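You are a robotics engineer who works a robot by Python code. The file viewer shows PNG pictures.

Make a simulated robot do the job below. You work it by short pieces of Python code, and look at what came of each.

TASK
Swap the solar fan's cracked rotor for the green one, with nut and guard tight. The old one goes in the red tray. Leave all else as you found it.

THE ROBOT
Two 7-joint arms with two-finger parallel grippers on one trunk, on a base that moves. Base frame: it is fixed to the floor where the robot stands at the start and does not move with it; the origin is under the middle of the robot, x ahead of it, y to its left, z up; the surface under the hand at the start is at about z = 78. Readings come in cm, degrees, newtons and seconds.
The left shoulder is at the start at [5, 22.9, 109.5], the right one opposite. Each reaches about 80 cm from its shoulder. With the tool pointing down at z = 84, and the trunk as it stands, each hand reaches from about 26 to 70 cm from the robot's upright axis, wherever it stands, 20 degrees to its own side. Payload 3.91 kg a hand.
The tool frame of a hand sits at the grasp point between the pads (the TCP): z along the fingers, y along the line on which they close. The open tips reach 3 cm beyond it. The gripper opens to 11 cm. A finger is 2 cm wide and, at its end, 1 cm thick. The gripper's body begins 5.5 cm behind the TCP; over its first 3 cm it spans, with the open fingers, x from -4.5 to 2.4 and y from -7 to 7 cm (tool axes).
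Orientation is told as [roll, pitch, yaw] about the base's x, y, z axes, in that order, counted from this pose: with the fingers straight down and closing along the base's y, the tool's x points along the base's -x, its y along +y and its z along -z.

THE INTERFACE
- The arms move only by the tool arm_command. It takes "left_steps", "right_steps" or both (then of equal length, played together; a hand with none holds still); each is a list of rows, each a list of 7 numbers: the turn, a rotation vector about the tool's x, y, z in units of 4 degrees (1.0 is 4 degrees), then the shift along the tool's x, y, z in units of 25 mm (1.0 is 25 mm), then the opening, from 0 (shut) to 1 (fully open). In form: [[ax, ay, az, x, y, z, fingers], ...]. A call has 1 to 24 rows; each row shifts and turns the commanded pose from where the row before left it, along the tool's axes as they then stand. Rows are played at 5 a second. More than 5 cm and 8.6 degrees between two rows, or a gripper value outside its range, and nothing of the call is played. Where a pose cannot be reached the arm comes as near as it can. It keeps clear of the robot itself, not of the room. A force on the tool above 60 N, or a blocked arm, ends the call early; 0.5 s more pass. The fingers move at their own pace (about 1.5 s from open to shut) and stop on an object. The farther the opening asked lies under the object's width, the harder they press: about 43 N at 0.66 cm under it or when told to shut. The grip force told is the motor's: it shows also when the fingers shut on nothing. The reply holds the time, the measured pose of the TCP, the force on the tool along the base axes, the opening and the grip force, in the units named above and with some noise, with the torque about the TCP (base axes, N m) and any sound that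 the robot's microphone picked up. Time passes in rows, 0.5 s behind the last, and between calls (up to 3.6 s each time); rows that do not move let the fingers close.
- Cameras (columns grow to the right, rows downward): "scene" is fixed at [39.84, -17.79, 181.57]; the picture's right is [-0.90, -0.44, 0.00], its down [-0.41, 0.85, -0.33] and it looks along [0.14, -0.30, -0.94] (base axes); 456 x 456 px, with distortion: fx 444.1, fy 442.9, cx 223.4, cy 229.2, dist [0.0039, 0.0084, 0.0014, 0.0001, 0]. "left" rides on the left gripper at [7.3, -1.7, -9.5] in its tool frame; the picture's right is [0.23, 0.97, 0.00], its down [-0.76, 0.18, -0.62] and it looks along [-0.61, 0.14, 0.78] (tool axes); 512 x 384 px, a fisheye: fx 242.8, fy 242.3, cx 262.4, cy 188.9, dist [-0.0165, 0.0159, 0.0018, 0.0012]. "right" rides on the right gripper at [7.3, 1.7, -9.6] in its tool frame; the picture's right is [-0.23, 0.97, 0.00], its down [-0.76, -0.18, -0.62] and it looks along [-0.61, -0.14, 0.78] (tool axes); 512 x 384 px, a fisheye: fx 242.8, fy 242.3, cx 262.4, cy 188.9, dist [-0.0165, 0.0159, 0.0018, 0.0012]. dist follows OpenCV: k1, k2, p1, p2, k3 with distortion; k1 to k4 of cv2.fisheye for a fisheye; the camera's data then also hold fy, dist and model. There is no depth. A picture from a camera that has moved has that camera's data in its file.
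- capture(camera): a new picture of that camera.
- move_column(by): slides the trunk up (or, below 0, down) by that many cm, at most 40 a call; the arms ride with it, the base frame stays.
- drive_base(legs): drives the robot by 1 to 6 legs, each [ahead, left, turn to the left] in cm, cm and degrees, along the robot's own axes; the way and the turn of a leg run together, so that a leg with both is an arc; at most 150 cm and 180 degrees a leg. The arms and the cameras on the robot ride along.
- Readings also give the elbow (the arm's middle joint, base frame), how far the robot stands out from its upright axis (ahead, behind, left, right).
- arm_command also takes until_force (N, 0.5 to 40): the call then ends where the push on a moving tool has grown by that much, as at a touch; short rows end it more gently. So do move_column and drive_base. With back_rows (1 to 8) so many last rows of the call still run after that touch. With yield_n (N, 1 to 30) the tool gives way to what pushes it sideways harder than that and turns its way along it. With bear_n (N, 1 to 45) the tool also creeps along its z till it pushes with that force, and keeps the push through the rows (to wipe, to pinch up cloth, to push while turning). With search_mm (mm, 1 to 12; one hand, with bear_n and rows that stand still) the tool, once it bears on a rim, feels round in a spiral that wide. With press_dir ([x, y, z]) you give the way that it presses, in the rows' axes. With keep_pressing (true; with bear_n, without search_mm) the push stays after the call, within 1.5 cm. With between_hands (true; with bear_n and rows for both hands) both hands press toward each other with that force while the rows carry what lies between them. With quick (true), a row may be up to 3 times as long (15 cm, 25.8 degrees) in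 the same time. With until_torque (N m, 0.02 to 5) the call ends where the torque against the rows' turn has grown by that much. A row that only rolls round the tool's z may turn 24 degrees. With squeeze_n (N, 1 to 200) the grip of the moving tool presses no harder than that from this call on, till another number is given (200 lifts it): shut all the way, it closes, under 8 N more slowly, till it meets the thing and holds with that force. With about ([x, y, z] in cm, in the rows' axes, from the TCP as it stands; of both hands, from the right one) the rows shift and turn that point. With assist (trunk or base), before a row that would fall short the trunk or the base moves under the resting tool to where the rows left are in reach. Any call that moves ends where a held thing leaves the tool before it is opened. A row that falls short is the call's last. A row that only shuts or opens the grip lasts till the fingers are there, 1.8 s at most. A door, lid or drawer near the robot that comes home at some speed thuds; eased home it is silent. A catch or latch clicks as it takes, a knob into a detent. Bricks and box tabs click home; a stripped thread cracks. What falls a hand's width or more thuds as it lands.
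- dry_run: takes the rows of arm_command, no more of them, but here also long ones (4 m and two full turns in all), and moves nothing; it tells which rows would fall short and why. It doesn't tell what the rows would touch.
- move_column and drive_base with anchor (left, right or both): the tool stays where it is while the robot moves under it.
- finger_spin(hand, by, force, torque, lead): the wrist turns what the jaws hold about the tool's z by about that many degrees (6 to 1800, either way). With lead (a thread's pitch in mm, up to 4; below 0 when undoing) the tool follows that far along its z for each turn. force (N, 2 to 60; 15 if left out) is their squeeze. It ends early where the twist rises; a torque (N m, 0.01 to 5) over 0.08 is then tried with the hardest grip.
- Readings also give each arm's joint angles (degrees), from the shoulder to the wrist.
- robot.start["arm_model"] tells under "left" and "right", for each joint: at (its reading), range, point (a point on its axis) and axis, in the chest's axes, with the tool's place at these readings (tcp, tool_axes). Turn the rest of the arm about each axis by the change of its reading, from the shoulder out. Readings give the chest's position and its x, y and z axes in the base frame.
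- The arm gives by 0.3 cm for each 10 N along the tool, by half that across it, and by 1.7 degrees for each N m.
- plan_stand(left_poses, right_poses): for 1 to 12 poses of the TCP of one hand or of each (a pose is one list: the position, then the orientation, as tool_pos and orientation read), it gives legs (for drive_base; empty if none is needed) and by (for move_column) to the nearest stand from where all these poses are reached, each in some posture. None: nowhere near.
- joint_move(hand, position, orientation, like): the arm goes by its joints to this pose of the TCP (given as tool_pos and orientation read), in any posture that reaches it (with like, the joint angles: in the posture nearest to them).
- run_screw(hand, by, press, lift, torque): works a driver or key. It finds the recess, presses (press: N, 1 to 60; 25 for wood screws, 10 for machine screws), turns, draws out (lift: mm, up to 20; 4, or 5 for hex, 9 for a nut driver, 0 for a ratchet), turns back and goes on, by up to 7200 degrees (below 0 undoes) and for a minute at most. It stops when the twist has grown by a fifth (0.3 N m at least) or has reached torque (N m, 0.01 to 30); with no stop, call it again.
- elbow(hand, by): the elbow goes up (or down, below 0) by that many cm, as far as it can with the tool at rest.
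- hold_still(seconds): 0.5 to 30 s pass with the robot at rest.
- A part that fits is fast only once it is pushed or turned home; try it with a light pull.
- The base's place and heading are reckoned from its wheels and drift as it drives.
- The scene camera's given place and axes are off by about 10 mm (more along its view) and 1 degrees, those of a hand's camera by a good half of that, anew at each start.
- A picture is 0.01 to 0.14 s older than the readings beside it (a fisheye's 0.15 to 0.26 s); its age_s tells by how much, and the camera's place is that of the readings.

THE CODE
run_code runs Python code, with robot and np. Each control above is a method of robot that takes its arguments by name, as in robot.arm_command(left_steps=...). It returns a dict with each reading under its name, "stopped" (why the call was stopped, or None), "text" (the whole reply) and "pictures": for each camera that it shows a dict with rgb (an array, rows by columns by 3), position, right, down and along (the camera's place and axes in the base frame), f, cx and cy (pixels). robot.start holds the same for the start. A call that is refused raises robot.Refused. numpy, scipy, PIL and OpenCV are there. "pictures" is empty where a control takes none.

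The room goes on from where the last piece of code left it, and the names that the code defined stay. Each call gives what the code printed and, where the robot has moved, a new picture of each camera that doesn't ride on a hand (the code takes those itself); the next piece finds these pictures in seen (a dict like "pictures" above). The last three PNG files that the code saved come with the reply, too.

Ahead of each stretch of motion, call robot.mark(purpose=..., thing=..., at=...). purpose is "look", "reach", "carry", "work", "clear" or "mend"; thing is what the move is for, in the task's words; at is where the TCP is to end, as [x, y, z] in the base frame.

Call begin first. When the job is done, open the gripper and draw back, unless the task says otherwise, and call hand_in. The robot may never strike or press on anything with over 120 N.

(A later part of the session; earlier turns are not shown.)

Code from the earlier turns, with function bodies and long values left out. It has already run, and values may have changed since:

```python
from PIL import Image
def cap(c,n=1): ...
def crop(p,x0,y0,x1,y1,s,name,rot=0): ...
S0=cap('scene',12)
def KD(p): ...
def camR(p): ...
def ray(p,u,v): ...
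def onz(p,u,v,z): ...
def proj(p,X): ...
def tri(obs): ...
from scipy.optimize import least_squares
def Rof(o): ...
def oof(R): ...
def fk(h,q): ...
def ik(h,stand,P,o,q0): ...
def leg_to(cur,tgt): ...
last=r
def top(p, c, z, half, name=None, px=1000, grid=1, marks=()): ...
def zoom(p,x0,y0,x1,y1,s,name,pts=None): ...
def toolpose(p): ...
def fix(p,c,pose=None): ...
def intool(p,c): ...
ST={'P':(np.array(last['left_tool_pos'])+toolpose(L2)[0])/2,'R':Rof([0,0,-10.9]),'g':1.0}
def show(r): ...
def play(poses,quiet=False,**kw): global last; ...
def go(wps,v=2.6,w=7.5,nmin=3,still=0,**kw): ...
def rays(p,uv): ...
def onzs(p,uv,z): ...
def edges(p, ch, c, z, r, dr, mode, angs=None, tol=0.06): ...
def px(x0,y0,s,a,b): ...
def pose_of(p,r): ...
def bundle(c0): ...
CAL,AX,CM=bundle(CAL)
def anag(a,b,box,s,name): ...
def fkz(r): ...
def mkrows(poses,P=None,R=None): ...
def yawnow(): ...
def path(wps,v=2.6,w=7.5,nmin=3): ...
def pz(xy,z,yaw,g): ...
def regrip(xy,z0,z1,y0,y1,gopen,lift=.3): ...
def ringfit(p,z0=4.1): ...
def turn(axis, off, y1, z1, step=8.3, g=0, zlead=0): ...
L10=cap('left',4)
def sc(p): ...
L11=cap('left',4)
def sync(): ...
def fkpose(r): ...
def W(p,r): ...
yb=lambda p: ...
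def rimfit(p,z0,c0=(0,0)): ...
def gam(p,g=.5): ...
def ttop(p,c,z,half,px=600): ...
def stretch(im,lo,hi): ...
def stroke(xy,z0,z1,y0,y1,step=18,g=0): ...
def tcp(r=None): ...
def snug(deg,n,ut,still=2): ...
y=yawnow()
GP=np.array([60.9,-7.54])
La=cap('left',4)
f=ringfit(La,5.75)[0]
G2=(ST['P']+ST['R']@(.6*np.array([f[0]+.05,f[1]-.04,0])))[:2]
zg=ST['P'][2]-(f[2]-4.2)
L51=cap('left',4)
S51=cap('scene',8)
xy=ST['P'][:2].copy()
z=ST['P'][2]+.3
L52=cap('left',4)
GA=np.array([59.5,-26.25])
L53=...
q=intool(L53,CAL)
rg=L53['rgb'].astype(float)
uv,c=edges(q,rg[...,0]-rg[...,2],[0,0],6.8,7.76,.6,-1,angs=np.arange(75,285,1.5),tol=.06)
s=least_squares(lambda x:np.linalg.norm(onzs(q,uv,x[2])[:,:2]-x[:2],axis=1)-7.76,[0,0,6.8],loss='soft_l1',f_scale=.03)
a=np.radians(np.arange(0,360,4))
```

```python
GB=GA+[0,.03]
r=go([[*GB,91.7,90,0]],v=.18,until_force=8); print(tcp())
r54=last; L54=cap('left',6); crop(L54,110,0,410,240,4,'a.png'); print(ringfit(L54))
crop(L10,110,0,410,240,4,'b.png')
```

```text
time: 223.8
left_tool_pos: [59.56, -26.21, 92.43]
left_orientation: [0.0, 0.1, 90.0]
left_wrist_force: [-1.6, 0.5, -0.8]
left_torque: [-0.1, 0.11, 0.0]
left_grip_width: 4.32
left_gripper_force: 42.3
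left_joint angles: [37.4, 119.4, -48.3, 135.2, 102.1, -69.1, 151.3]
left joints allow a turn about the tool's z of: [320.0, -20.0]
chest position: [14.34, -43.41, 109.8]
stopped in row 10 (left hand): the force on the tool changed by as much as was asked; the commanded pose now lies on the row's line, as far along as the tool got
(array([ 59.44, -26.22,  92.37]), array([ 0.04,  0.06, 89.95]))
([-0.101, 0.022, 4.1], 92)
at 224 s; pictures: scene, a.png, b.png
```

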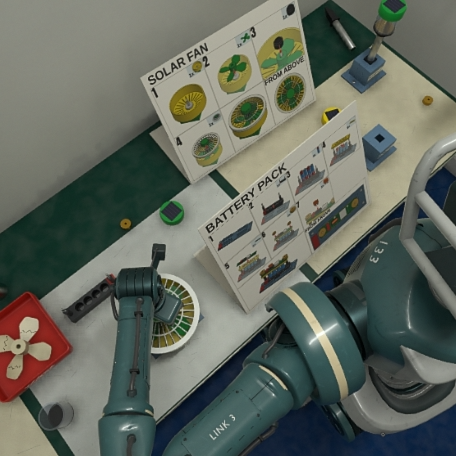

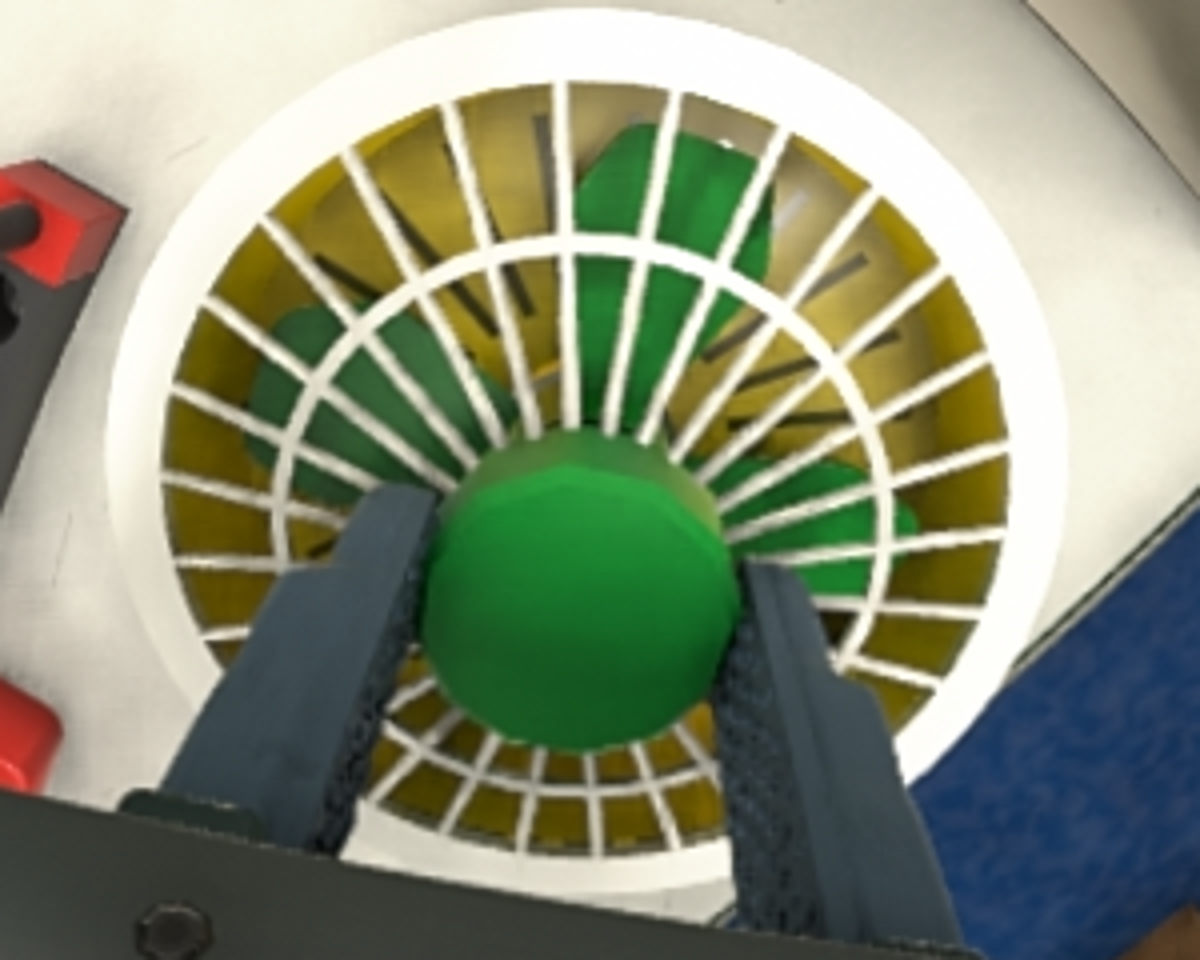

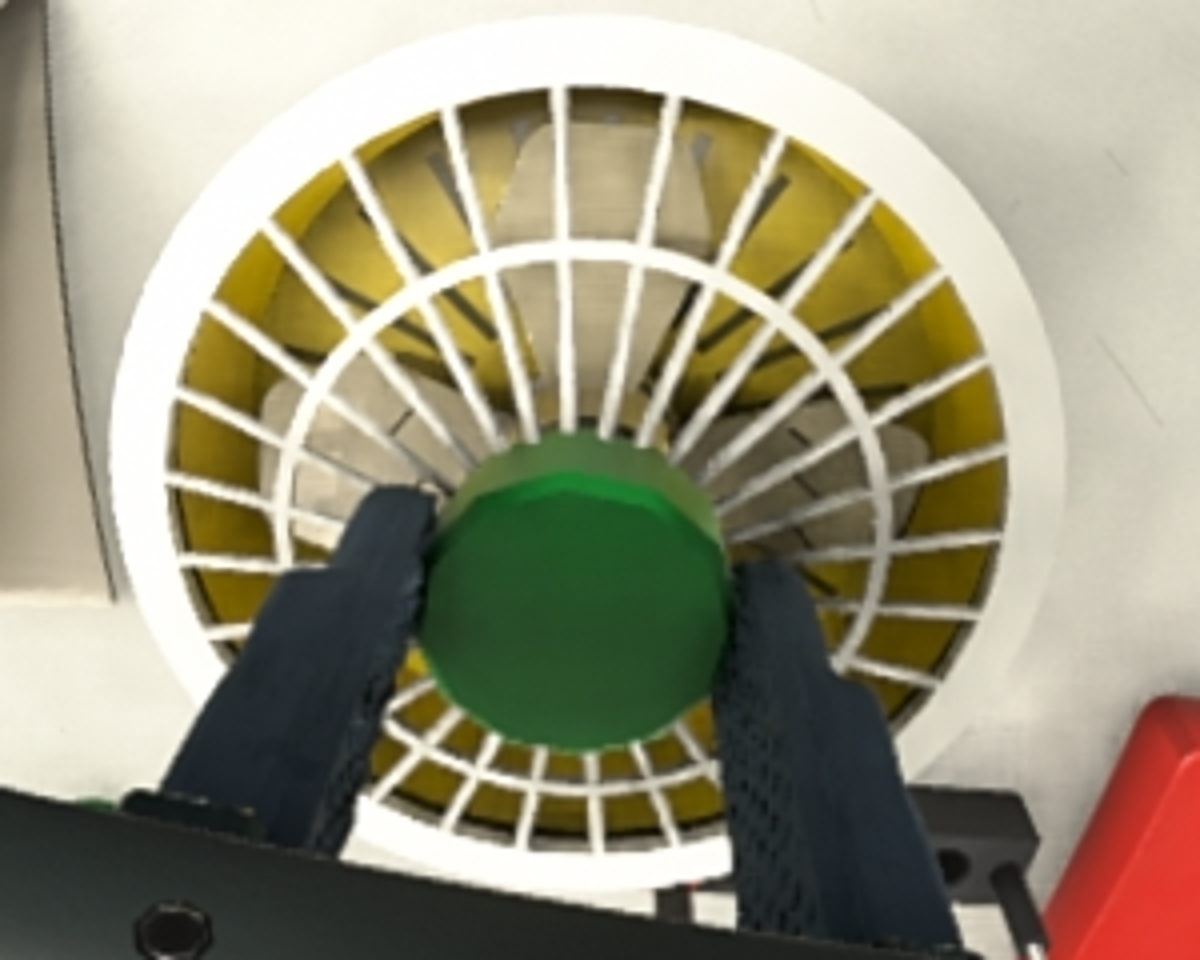

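```python
robot.mark(purpose='work',thing='guard',at=[59.5,-26.2,92.0])
z0=ST['P'][2]; GAX=np.array([59.45,-26.18])
r=play(turn(GAX,[-.05,0],-210,z0-.333-.17,zlead=-.17),until_torque=0.5); print(tcp())
r55=last; L55=cap('left',6); crop(L55,110,0,410,240,4,'a.png'); print(ringfit(L55))
```

```text
time: 231.8
left_tool_pos: [59.54, -26.28, 92.23]
left_orientation: [-0.1, 0.2, 178.4]
left_wrist_force: [0.6, -0.1, -0.3]
left_torque: [0.0, -0.09, -0.08]
left_grip_width: 4.33
left_gripper_force: 43.1
left_joint angles: [49.2, 115.1, -56.6, 135.1, 98.4, -75.5, -119.0]
left joints allow a turn about the tool's z of: [50.0, -290.0]
chest position: [14.34, -43.42, 109.81]
stopped in row 11 (left hand): the torque grew by the amount asked; the commanded pose is now the measured one
(array([ 59.51, -26.08,  92.  ]), array([ -0.01,  -0.05, 178.43]))
([-0.152, 0.045, 4.144], 89)
at 232 s; pictures: scene, a.png
```

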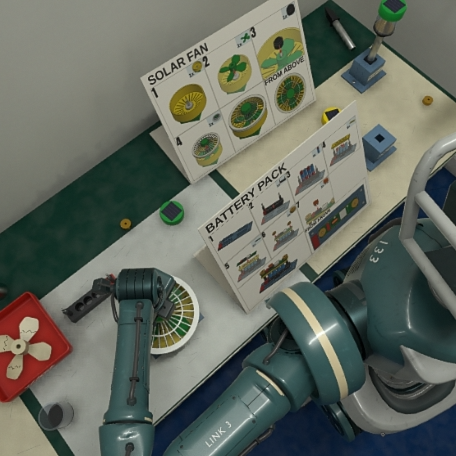

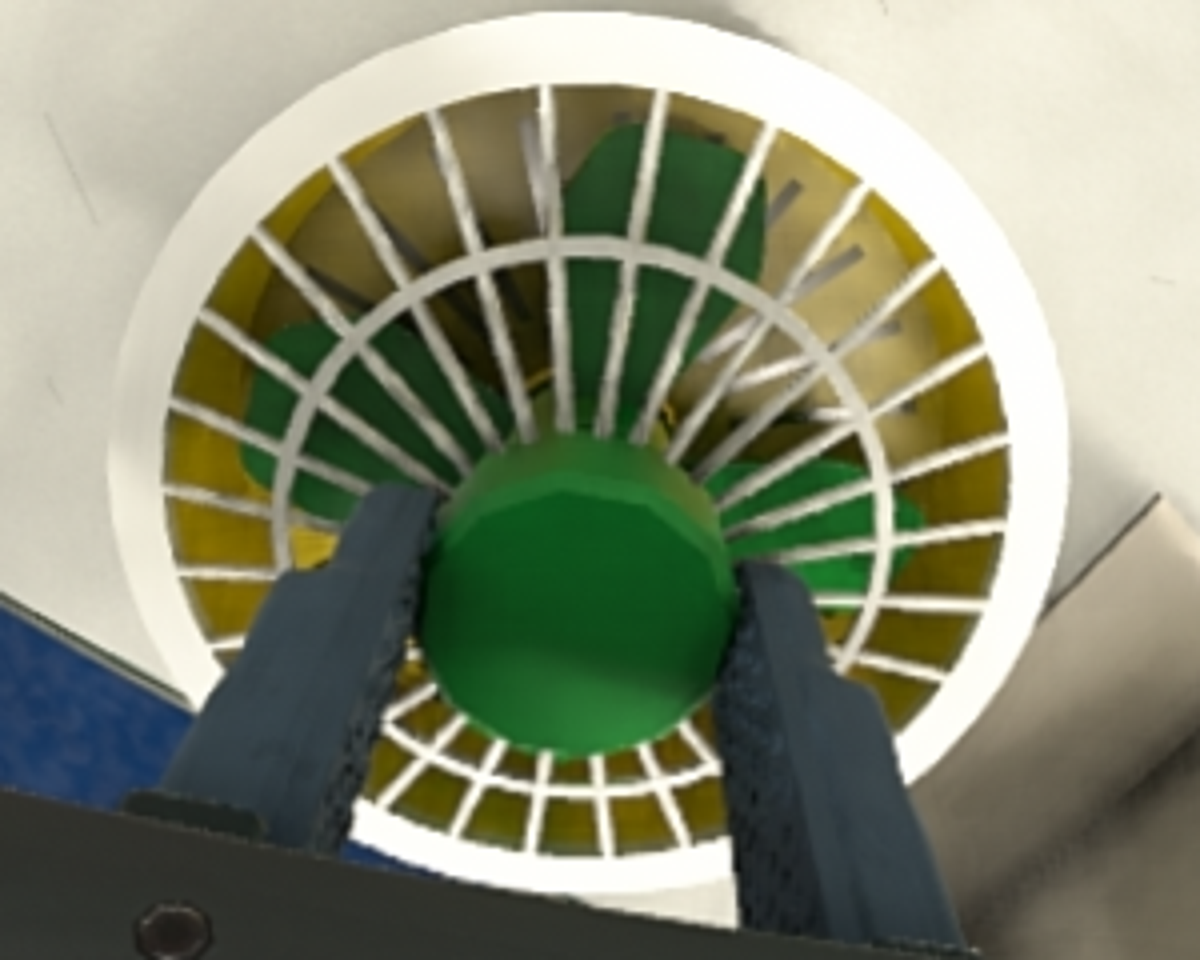

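```python
r=snug(2.6,5,1.2)
L56=cap('left',4); anag(L55,L56,(110,0,410,240),4,'a.png'); print(ringfit(L56))
```

```text
(array([ 59.53, -26.1 ,  92.04]), array([  0.02,   0.04, 177.1 ])) None [0.3, -0.8, -0.8] [0.0, -0.01, 1.12] 4.33 []
([-0.149, 0.044, 4.143], 89)
at 234 s; pictures: scene, a.png
```

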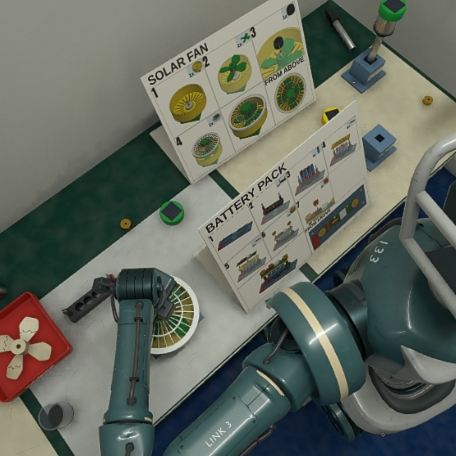

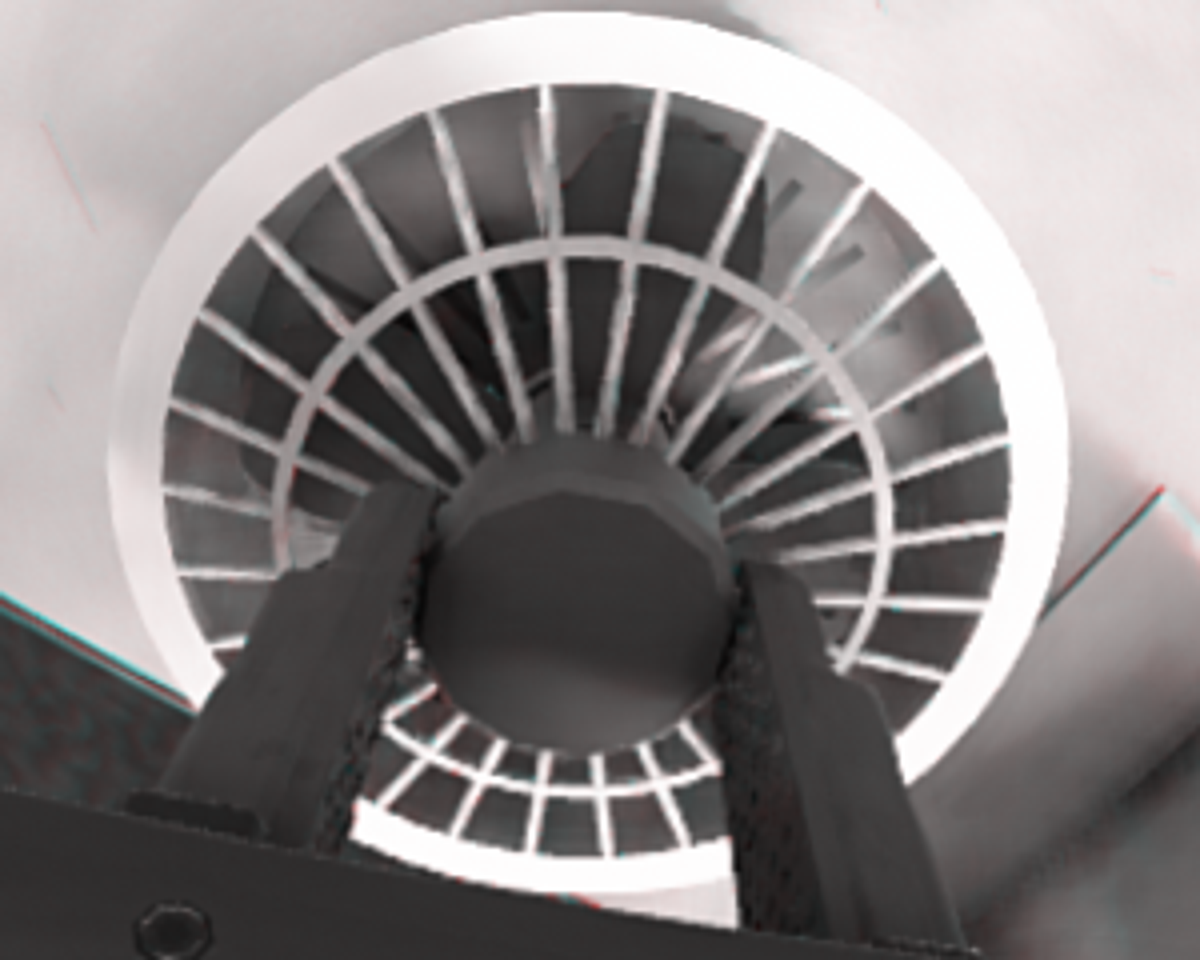

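```python
P=ST['P'].copy(); y=yawnow()
r=play([pz(P[:2],P[2]+.1,y+1,0),pz(P[:2],P[2]+.25,y+1.9,0)]+[pz(P[:2],P[2]+.25,y+1.9,0)]*3); print(tcp())
L57=cap('left',4); anag(L56,L57,(110,0,410,240),4,'a.png')
```

```text
time: 234.7
left_tool_pos: [59.55, -26.28, 92.24]
left_orientation: [0.2, 0.0, 177.2]
left_wrist_force: [0.1, -0.4, -6.5]
left_mean force: [-0.37, -0.31, -6.35]
left_torque: [-0.01, -0.03, 0.03]
left_grip_width: 4.33
left_gripper_force: 42.4
left_joint angles: [49.2, 115.1, -56.5, 135.1, 98.4, -75.5, -120.2]
left joints allow a turn about the tool's z of: [50.0, -310.0]
chest position: [14.37, -43.41, 109.81]
(array([ 59.53, -26.1 ,  92.04]), array([  0.02,   0.04, 177.2 ]))
at 235 s; pictures: scene, a.png
```

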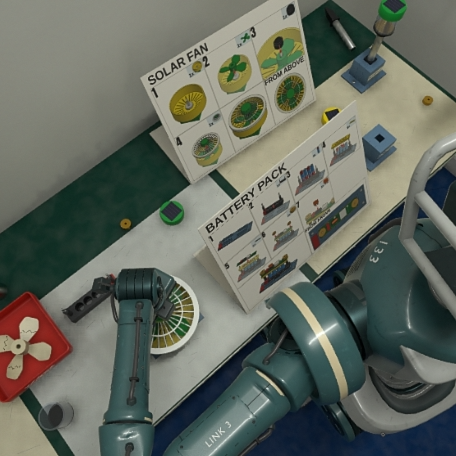

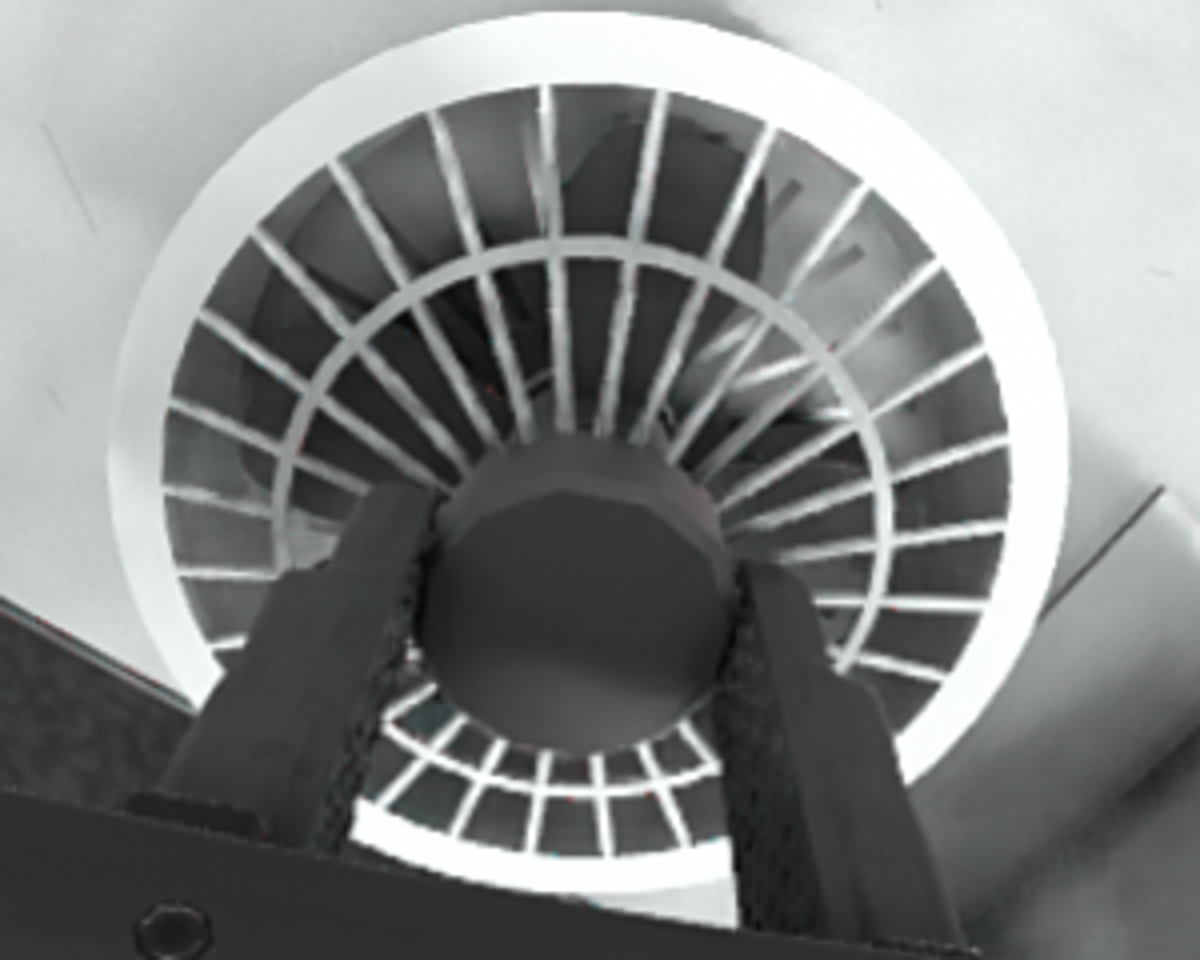

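```python
robot.mark(purpose='clear',thing='guard',at=[59,-9,103])
play([pz(P[:2],P[2]+.08,y+1.8,0),pz(P[:2],P[2]+.08,y+1.8,.52)],quiet=True)
ps=path([[*P[:2],96,y+3,.65],[59.3,-21,101.5,-168,.85],[59,-9,103,-145,1]],v=2.8)
t=robot.dry_run(left_steps=mkrows(ps))['text']; print(t)
play(ps)
SF=cap('scene',10); LF=cap('left',5)
Image.fromarray(np.hstack([S0['rgb'],SF['rgb']])).resize((1824,912),Image.BICUBIC).save('a.png')
anag(S0,SF,(0,0,456,456),2.5,'b.png')
Image.fromarray(np.hstack([S0['rgb'][260:370,105:215],SF['rgb'][260:370,105:215]])).resize((1760,880),Image.BICUBIC).save('c.png')
```

```text
every row is in reach
time: 237.8
left_tool_pos: [58.91, -9.06, 103.0]
left_orientation: [0.1, 0.0, -144.9]
left_wrist_force: [1.1, -0.1, -0.5]
left_torque: [0.01, 0.03, 0.01]
left_grip_width: 10.77
left_gripper_force: 0.1
left_joint angles: [65.8, 139.3, -60.6, 117.7, 112.0, -92.5, -122.7]
left joints allow a turn about the tool's z of: [50.0, -300.0]
chest position: [14.32, -43.42, 109.77]
at 238 s; pictures: scene, a.png, b.png, c.png
```

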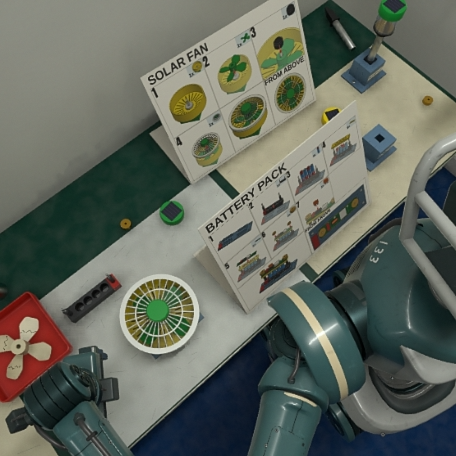

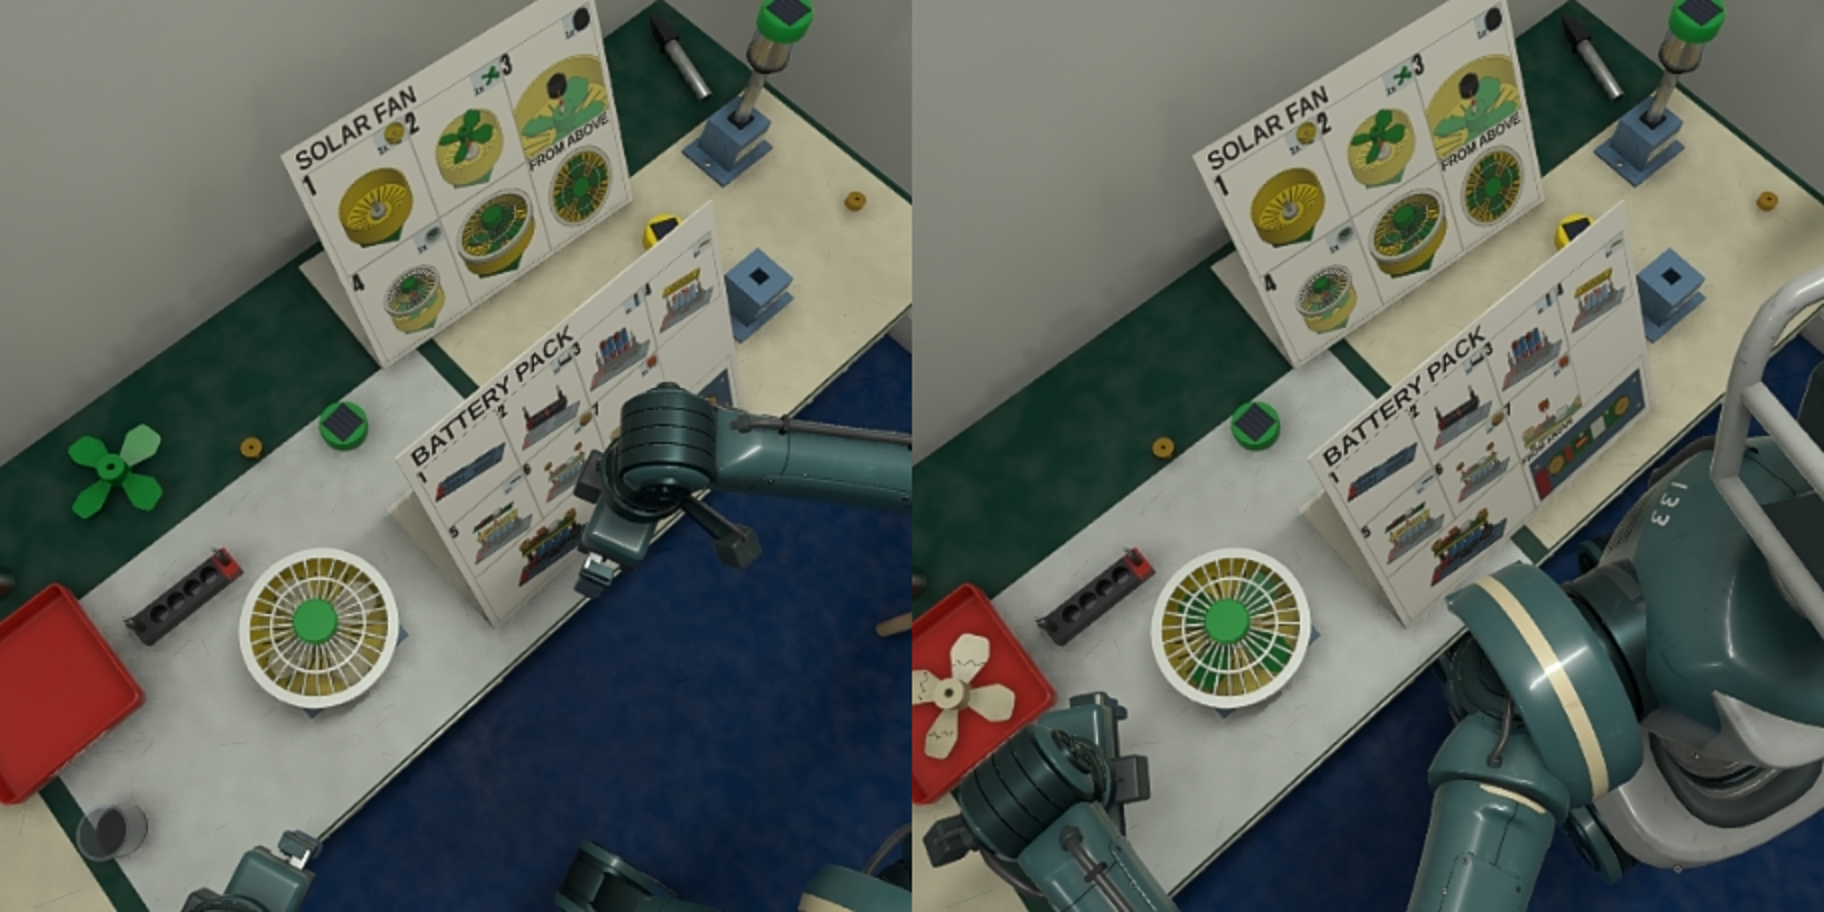

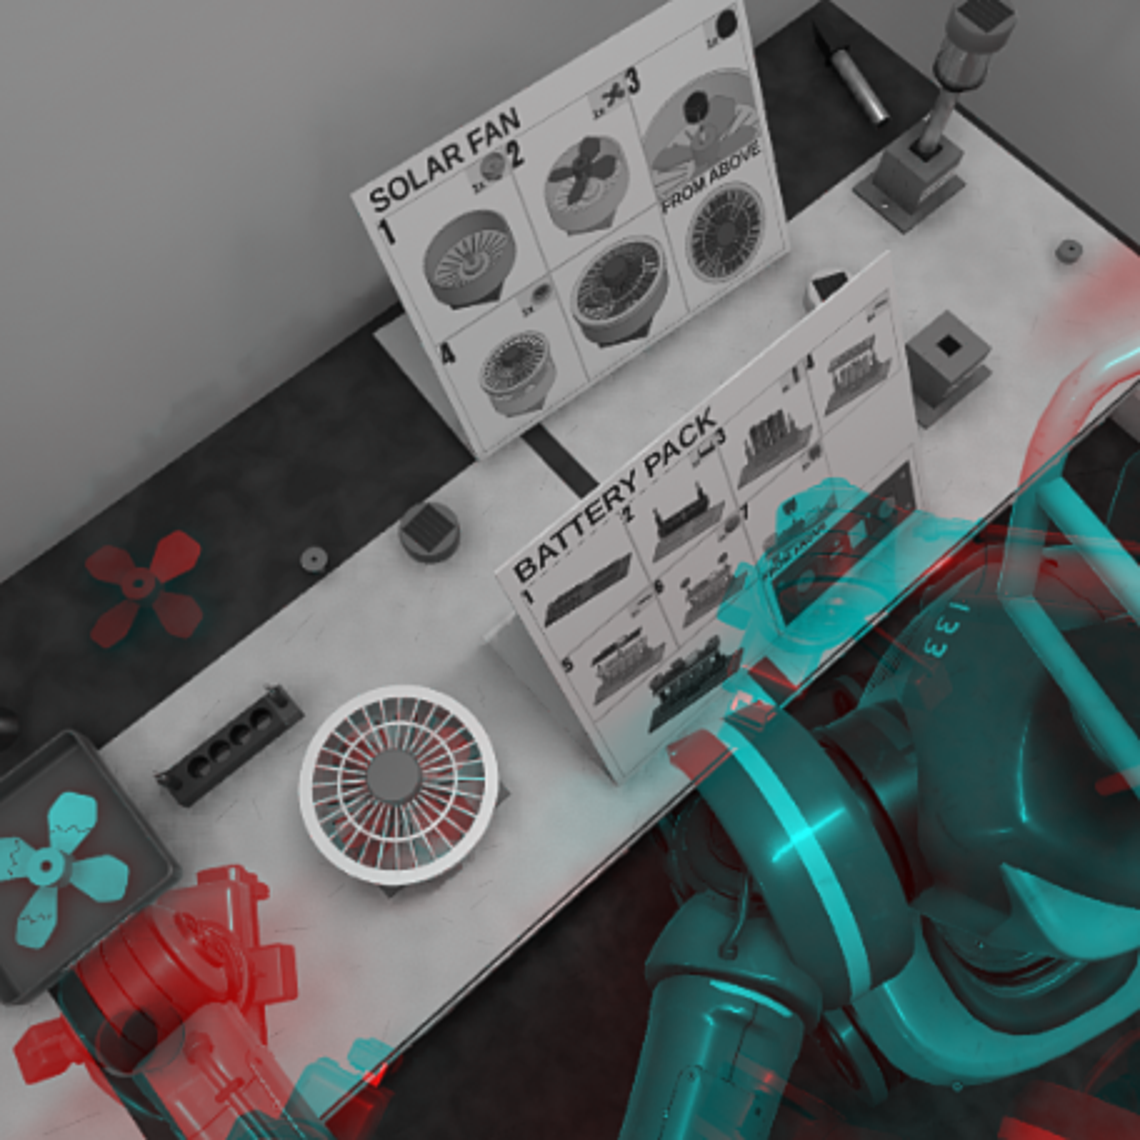

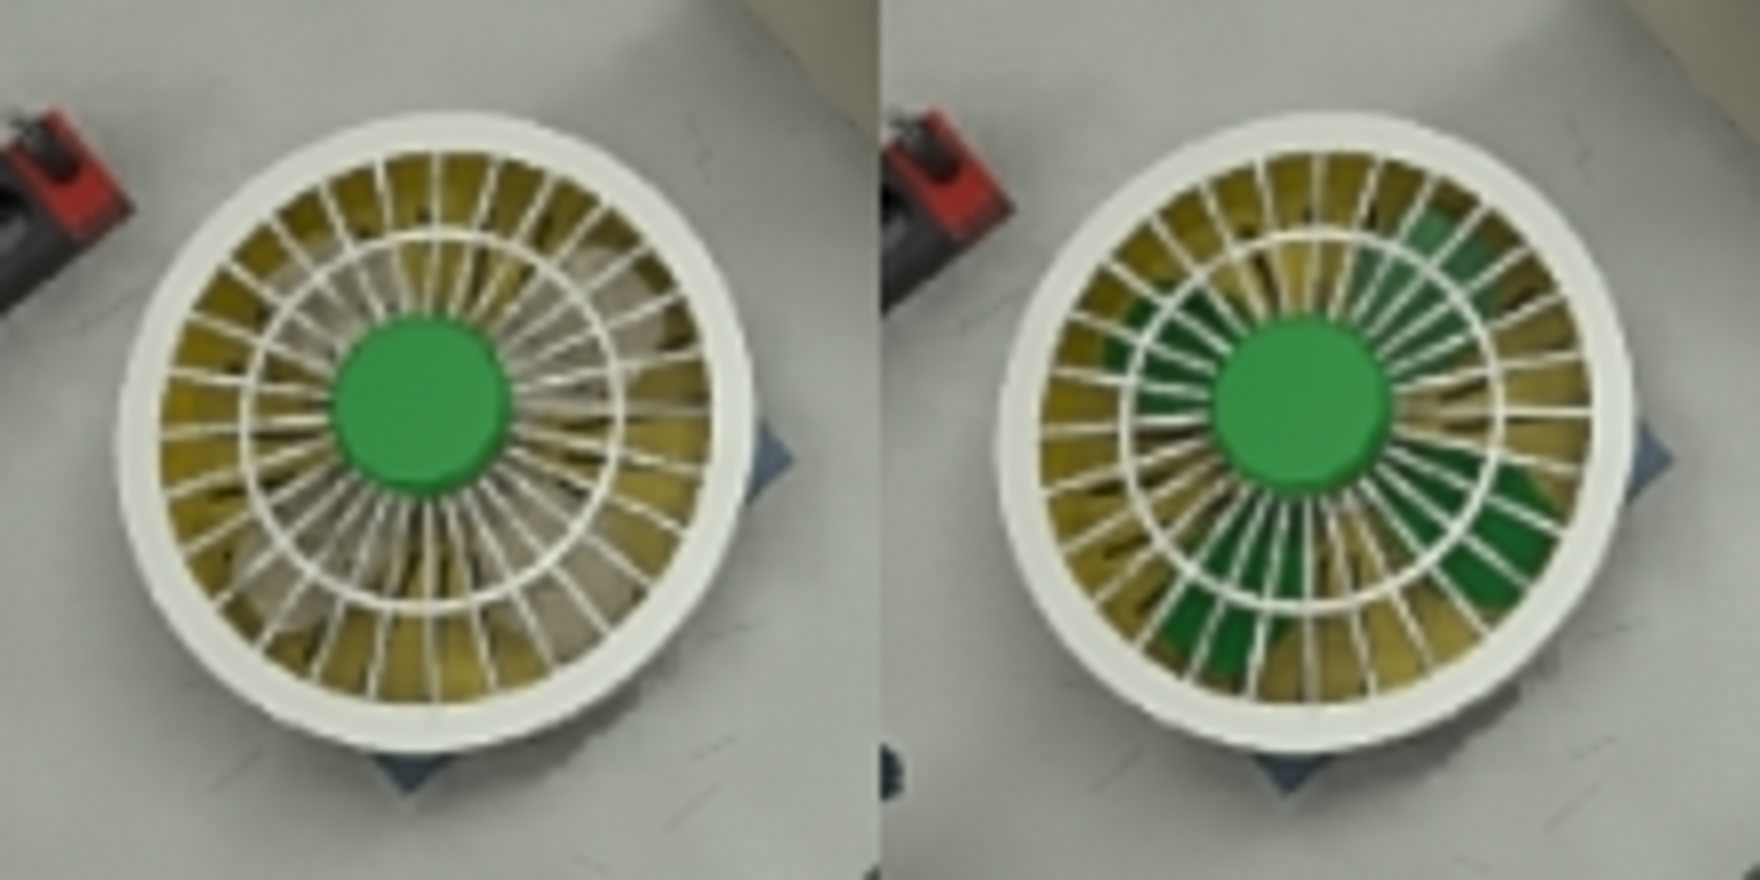

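Request:
hand_in()

```text
Handed in.
```

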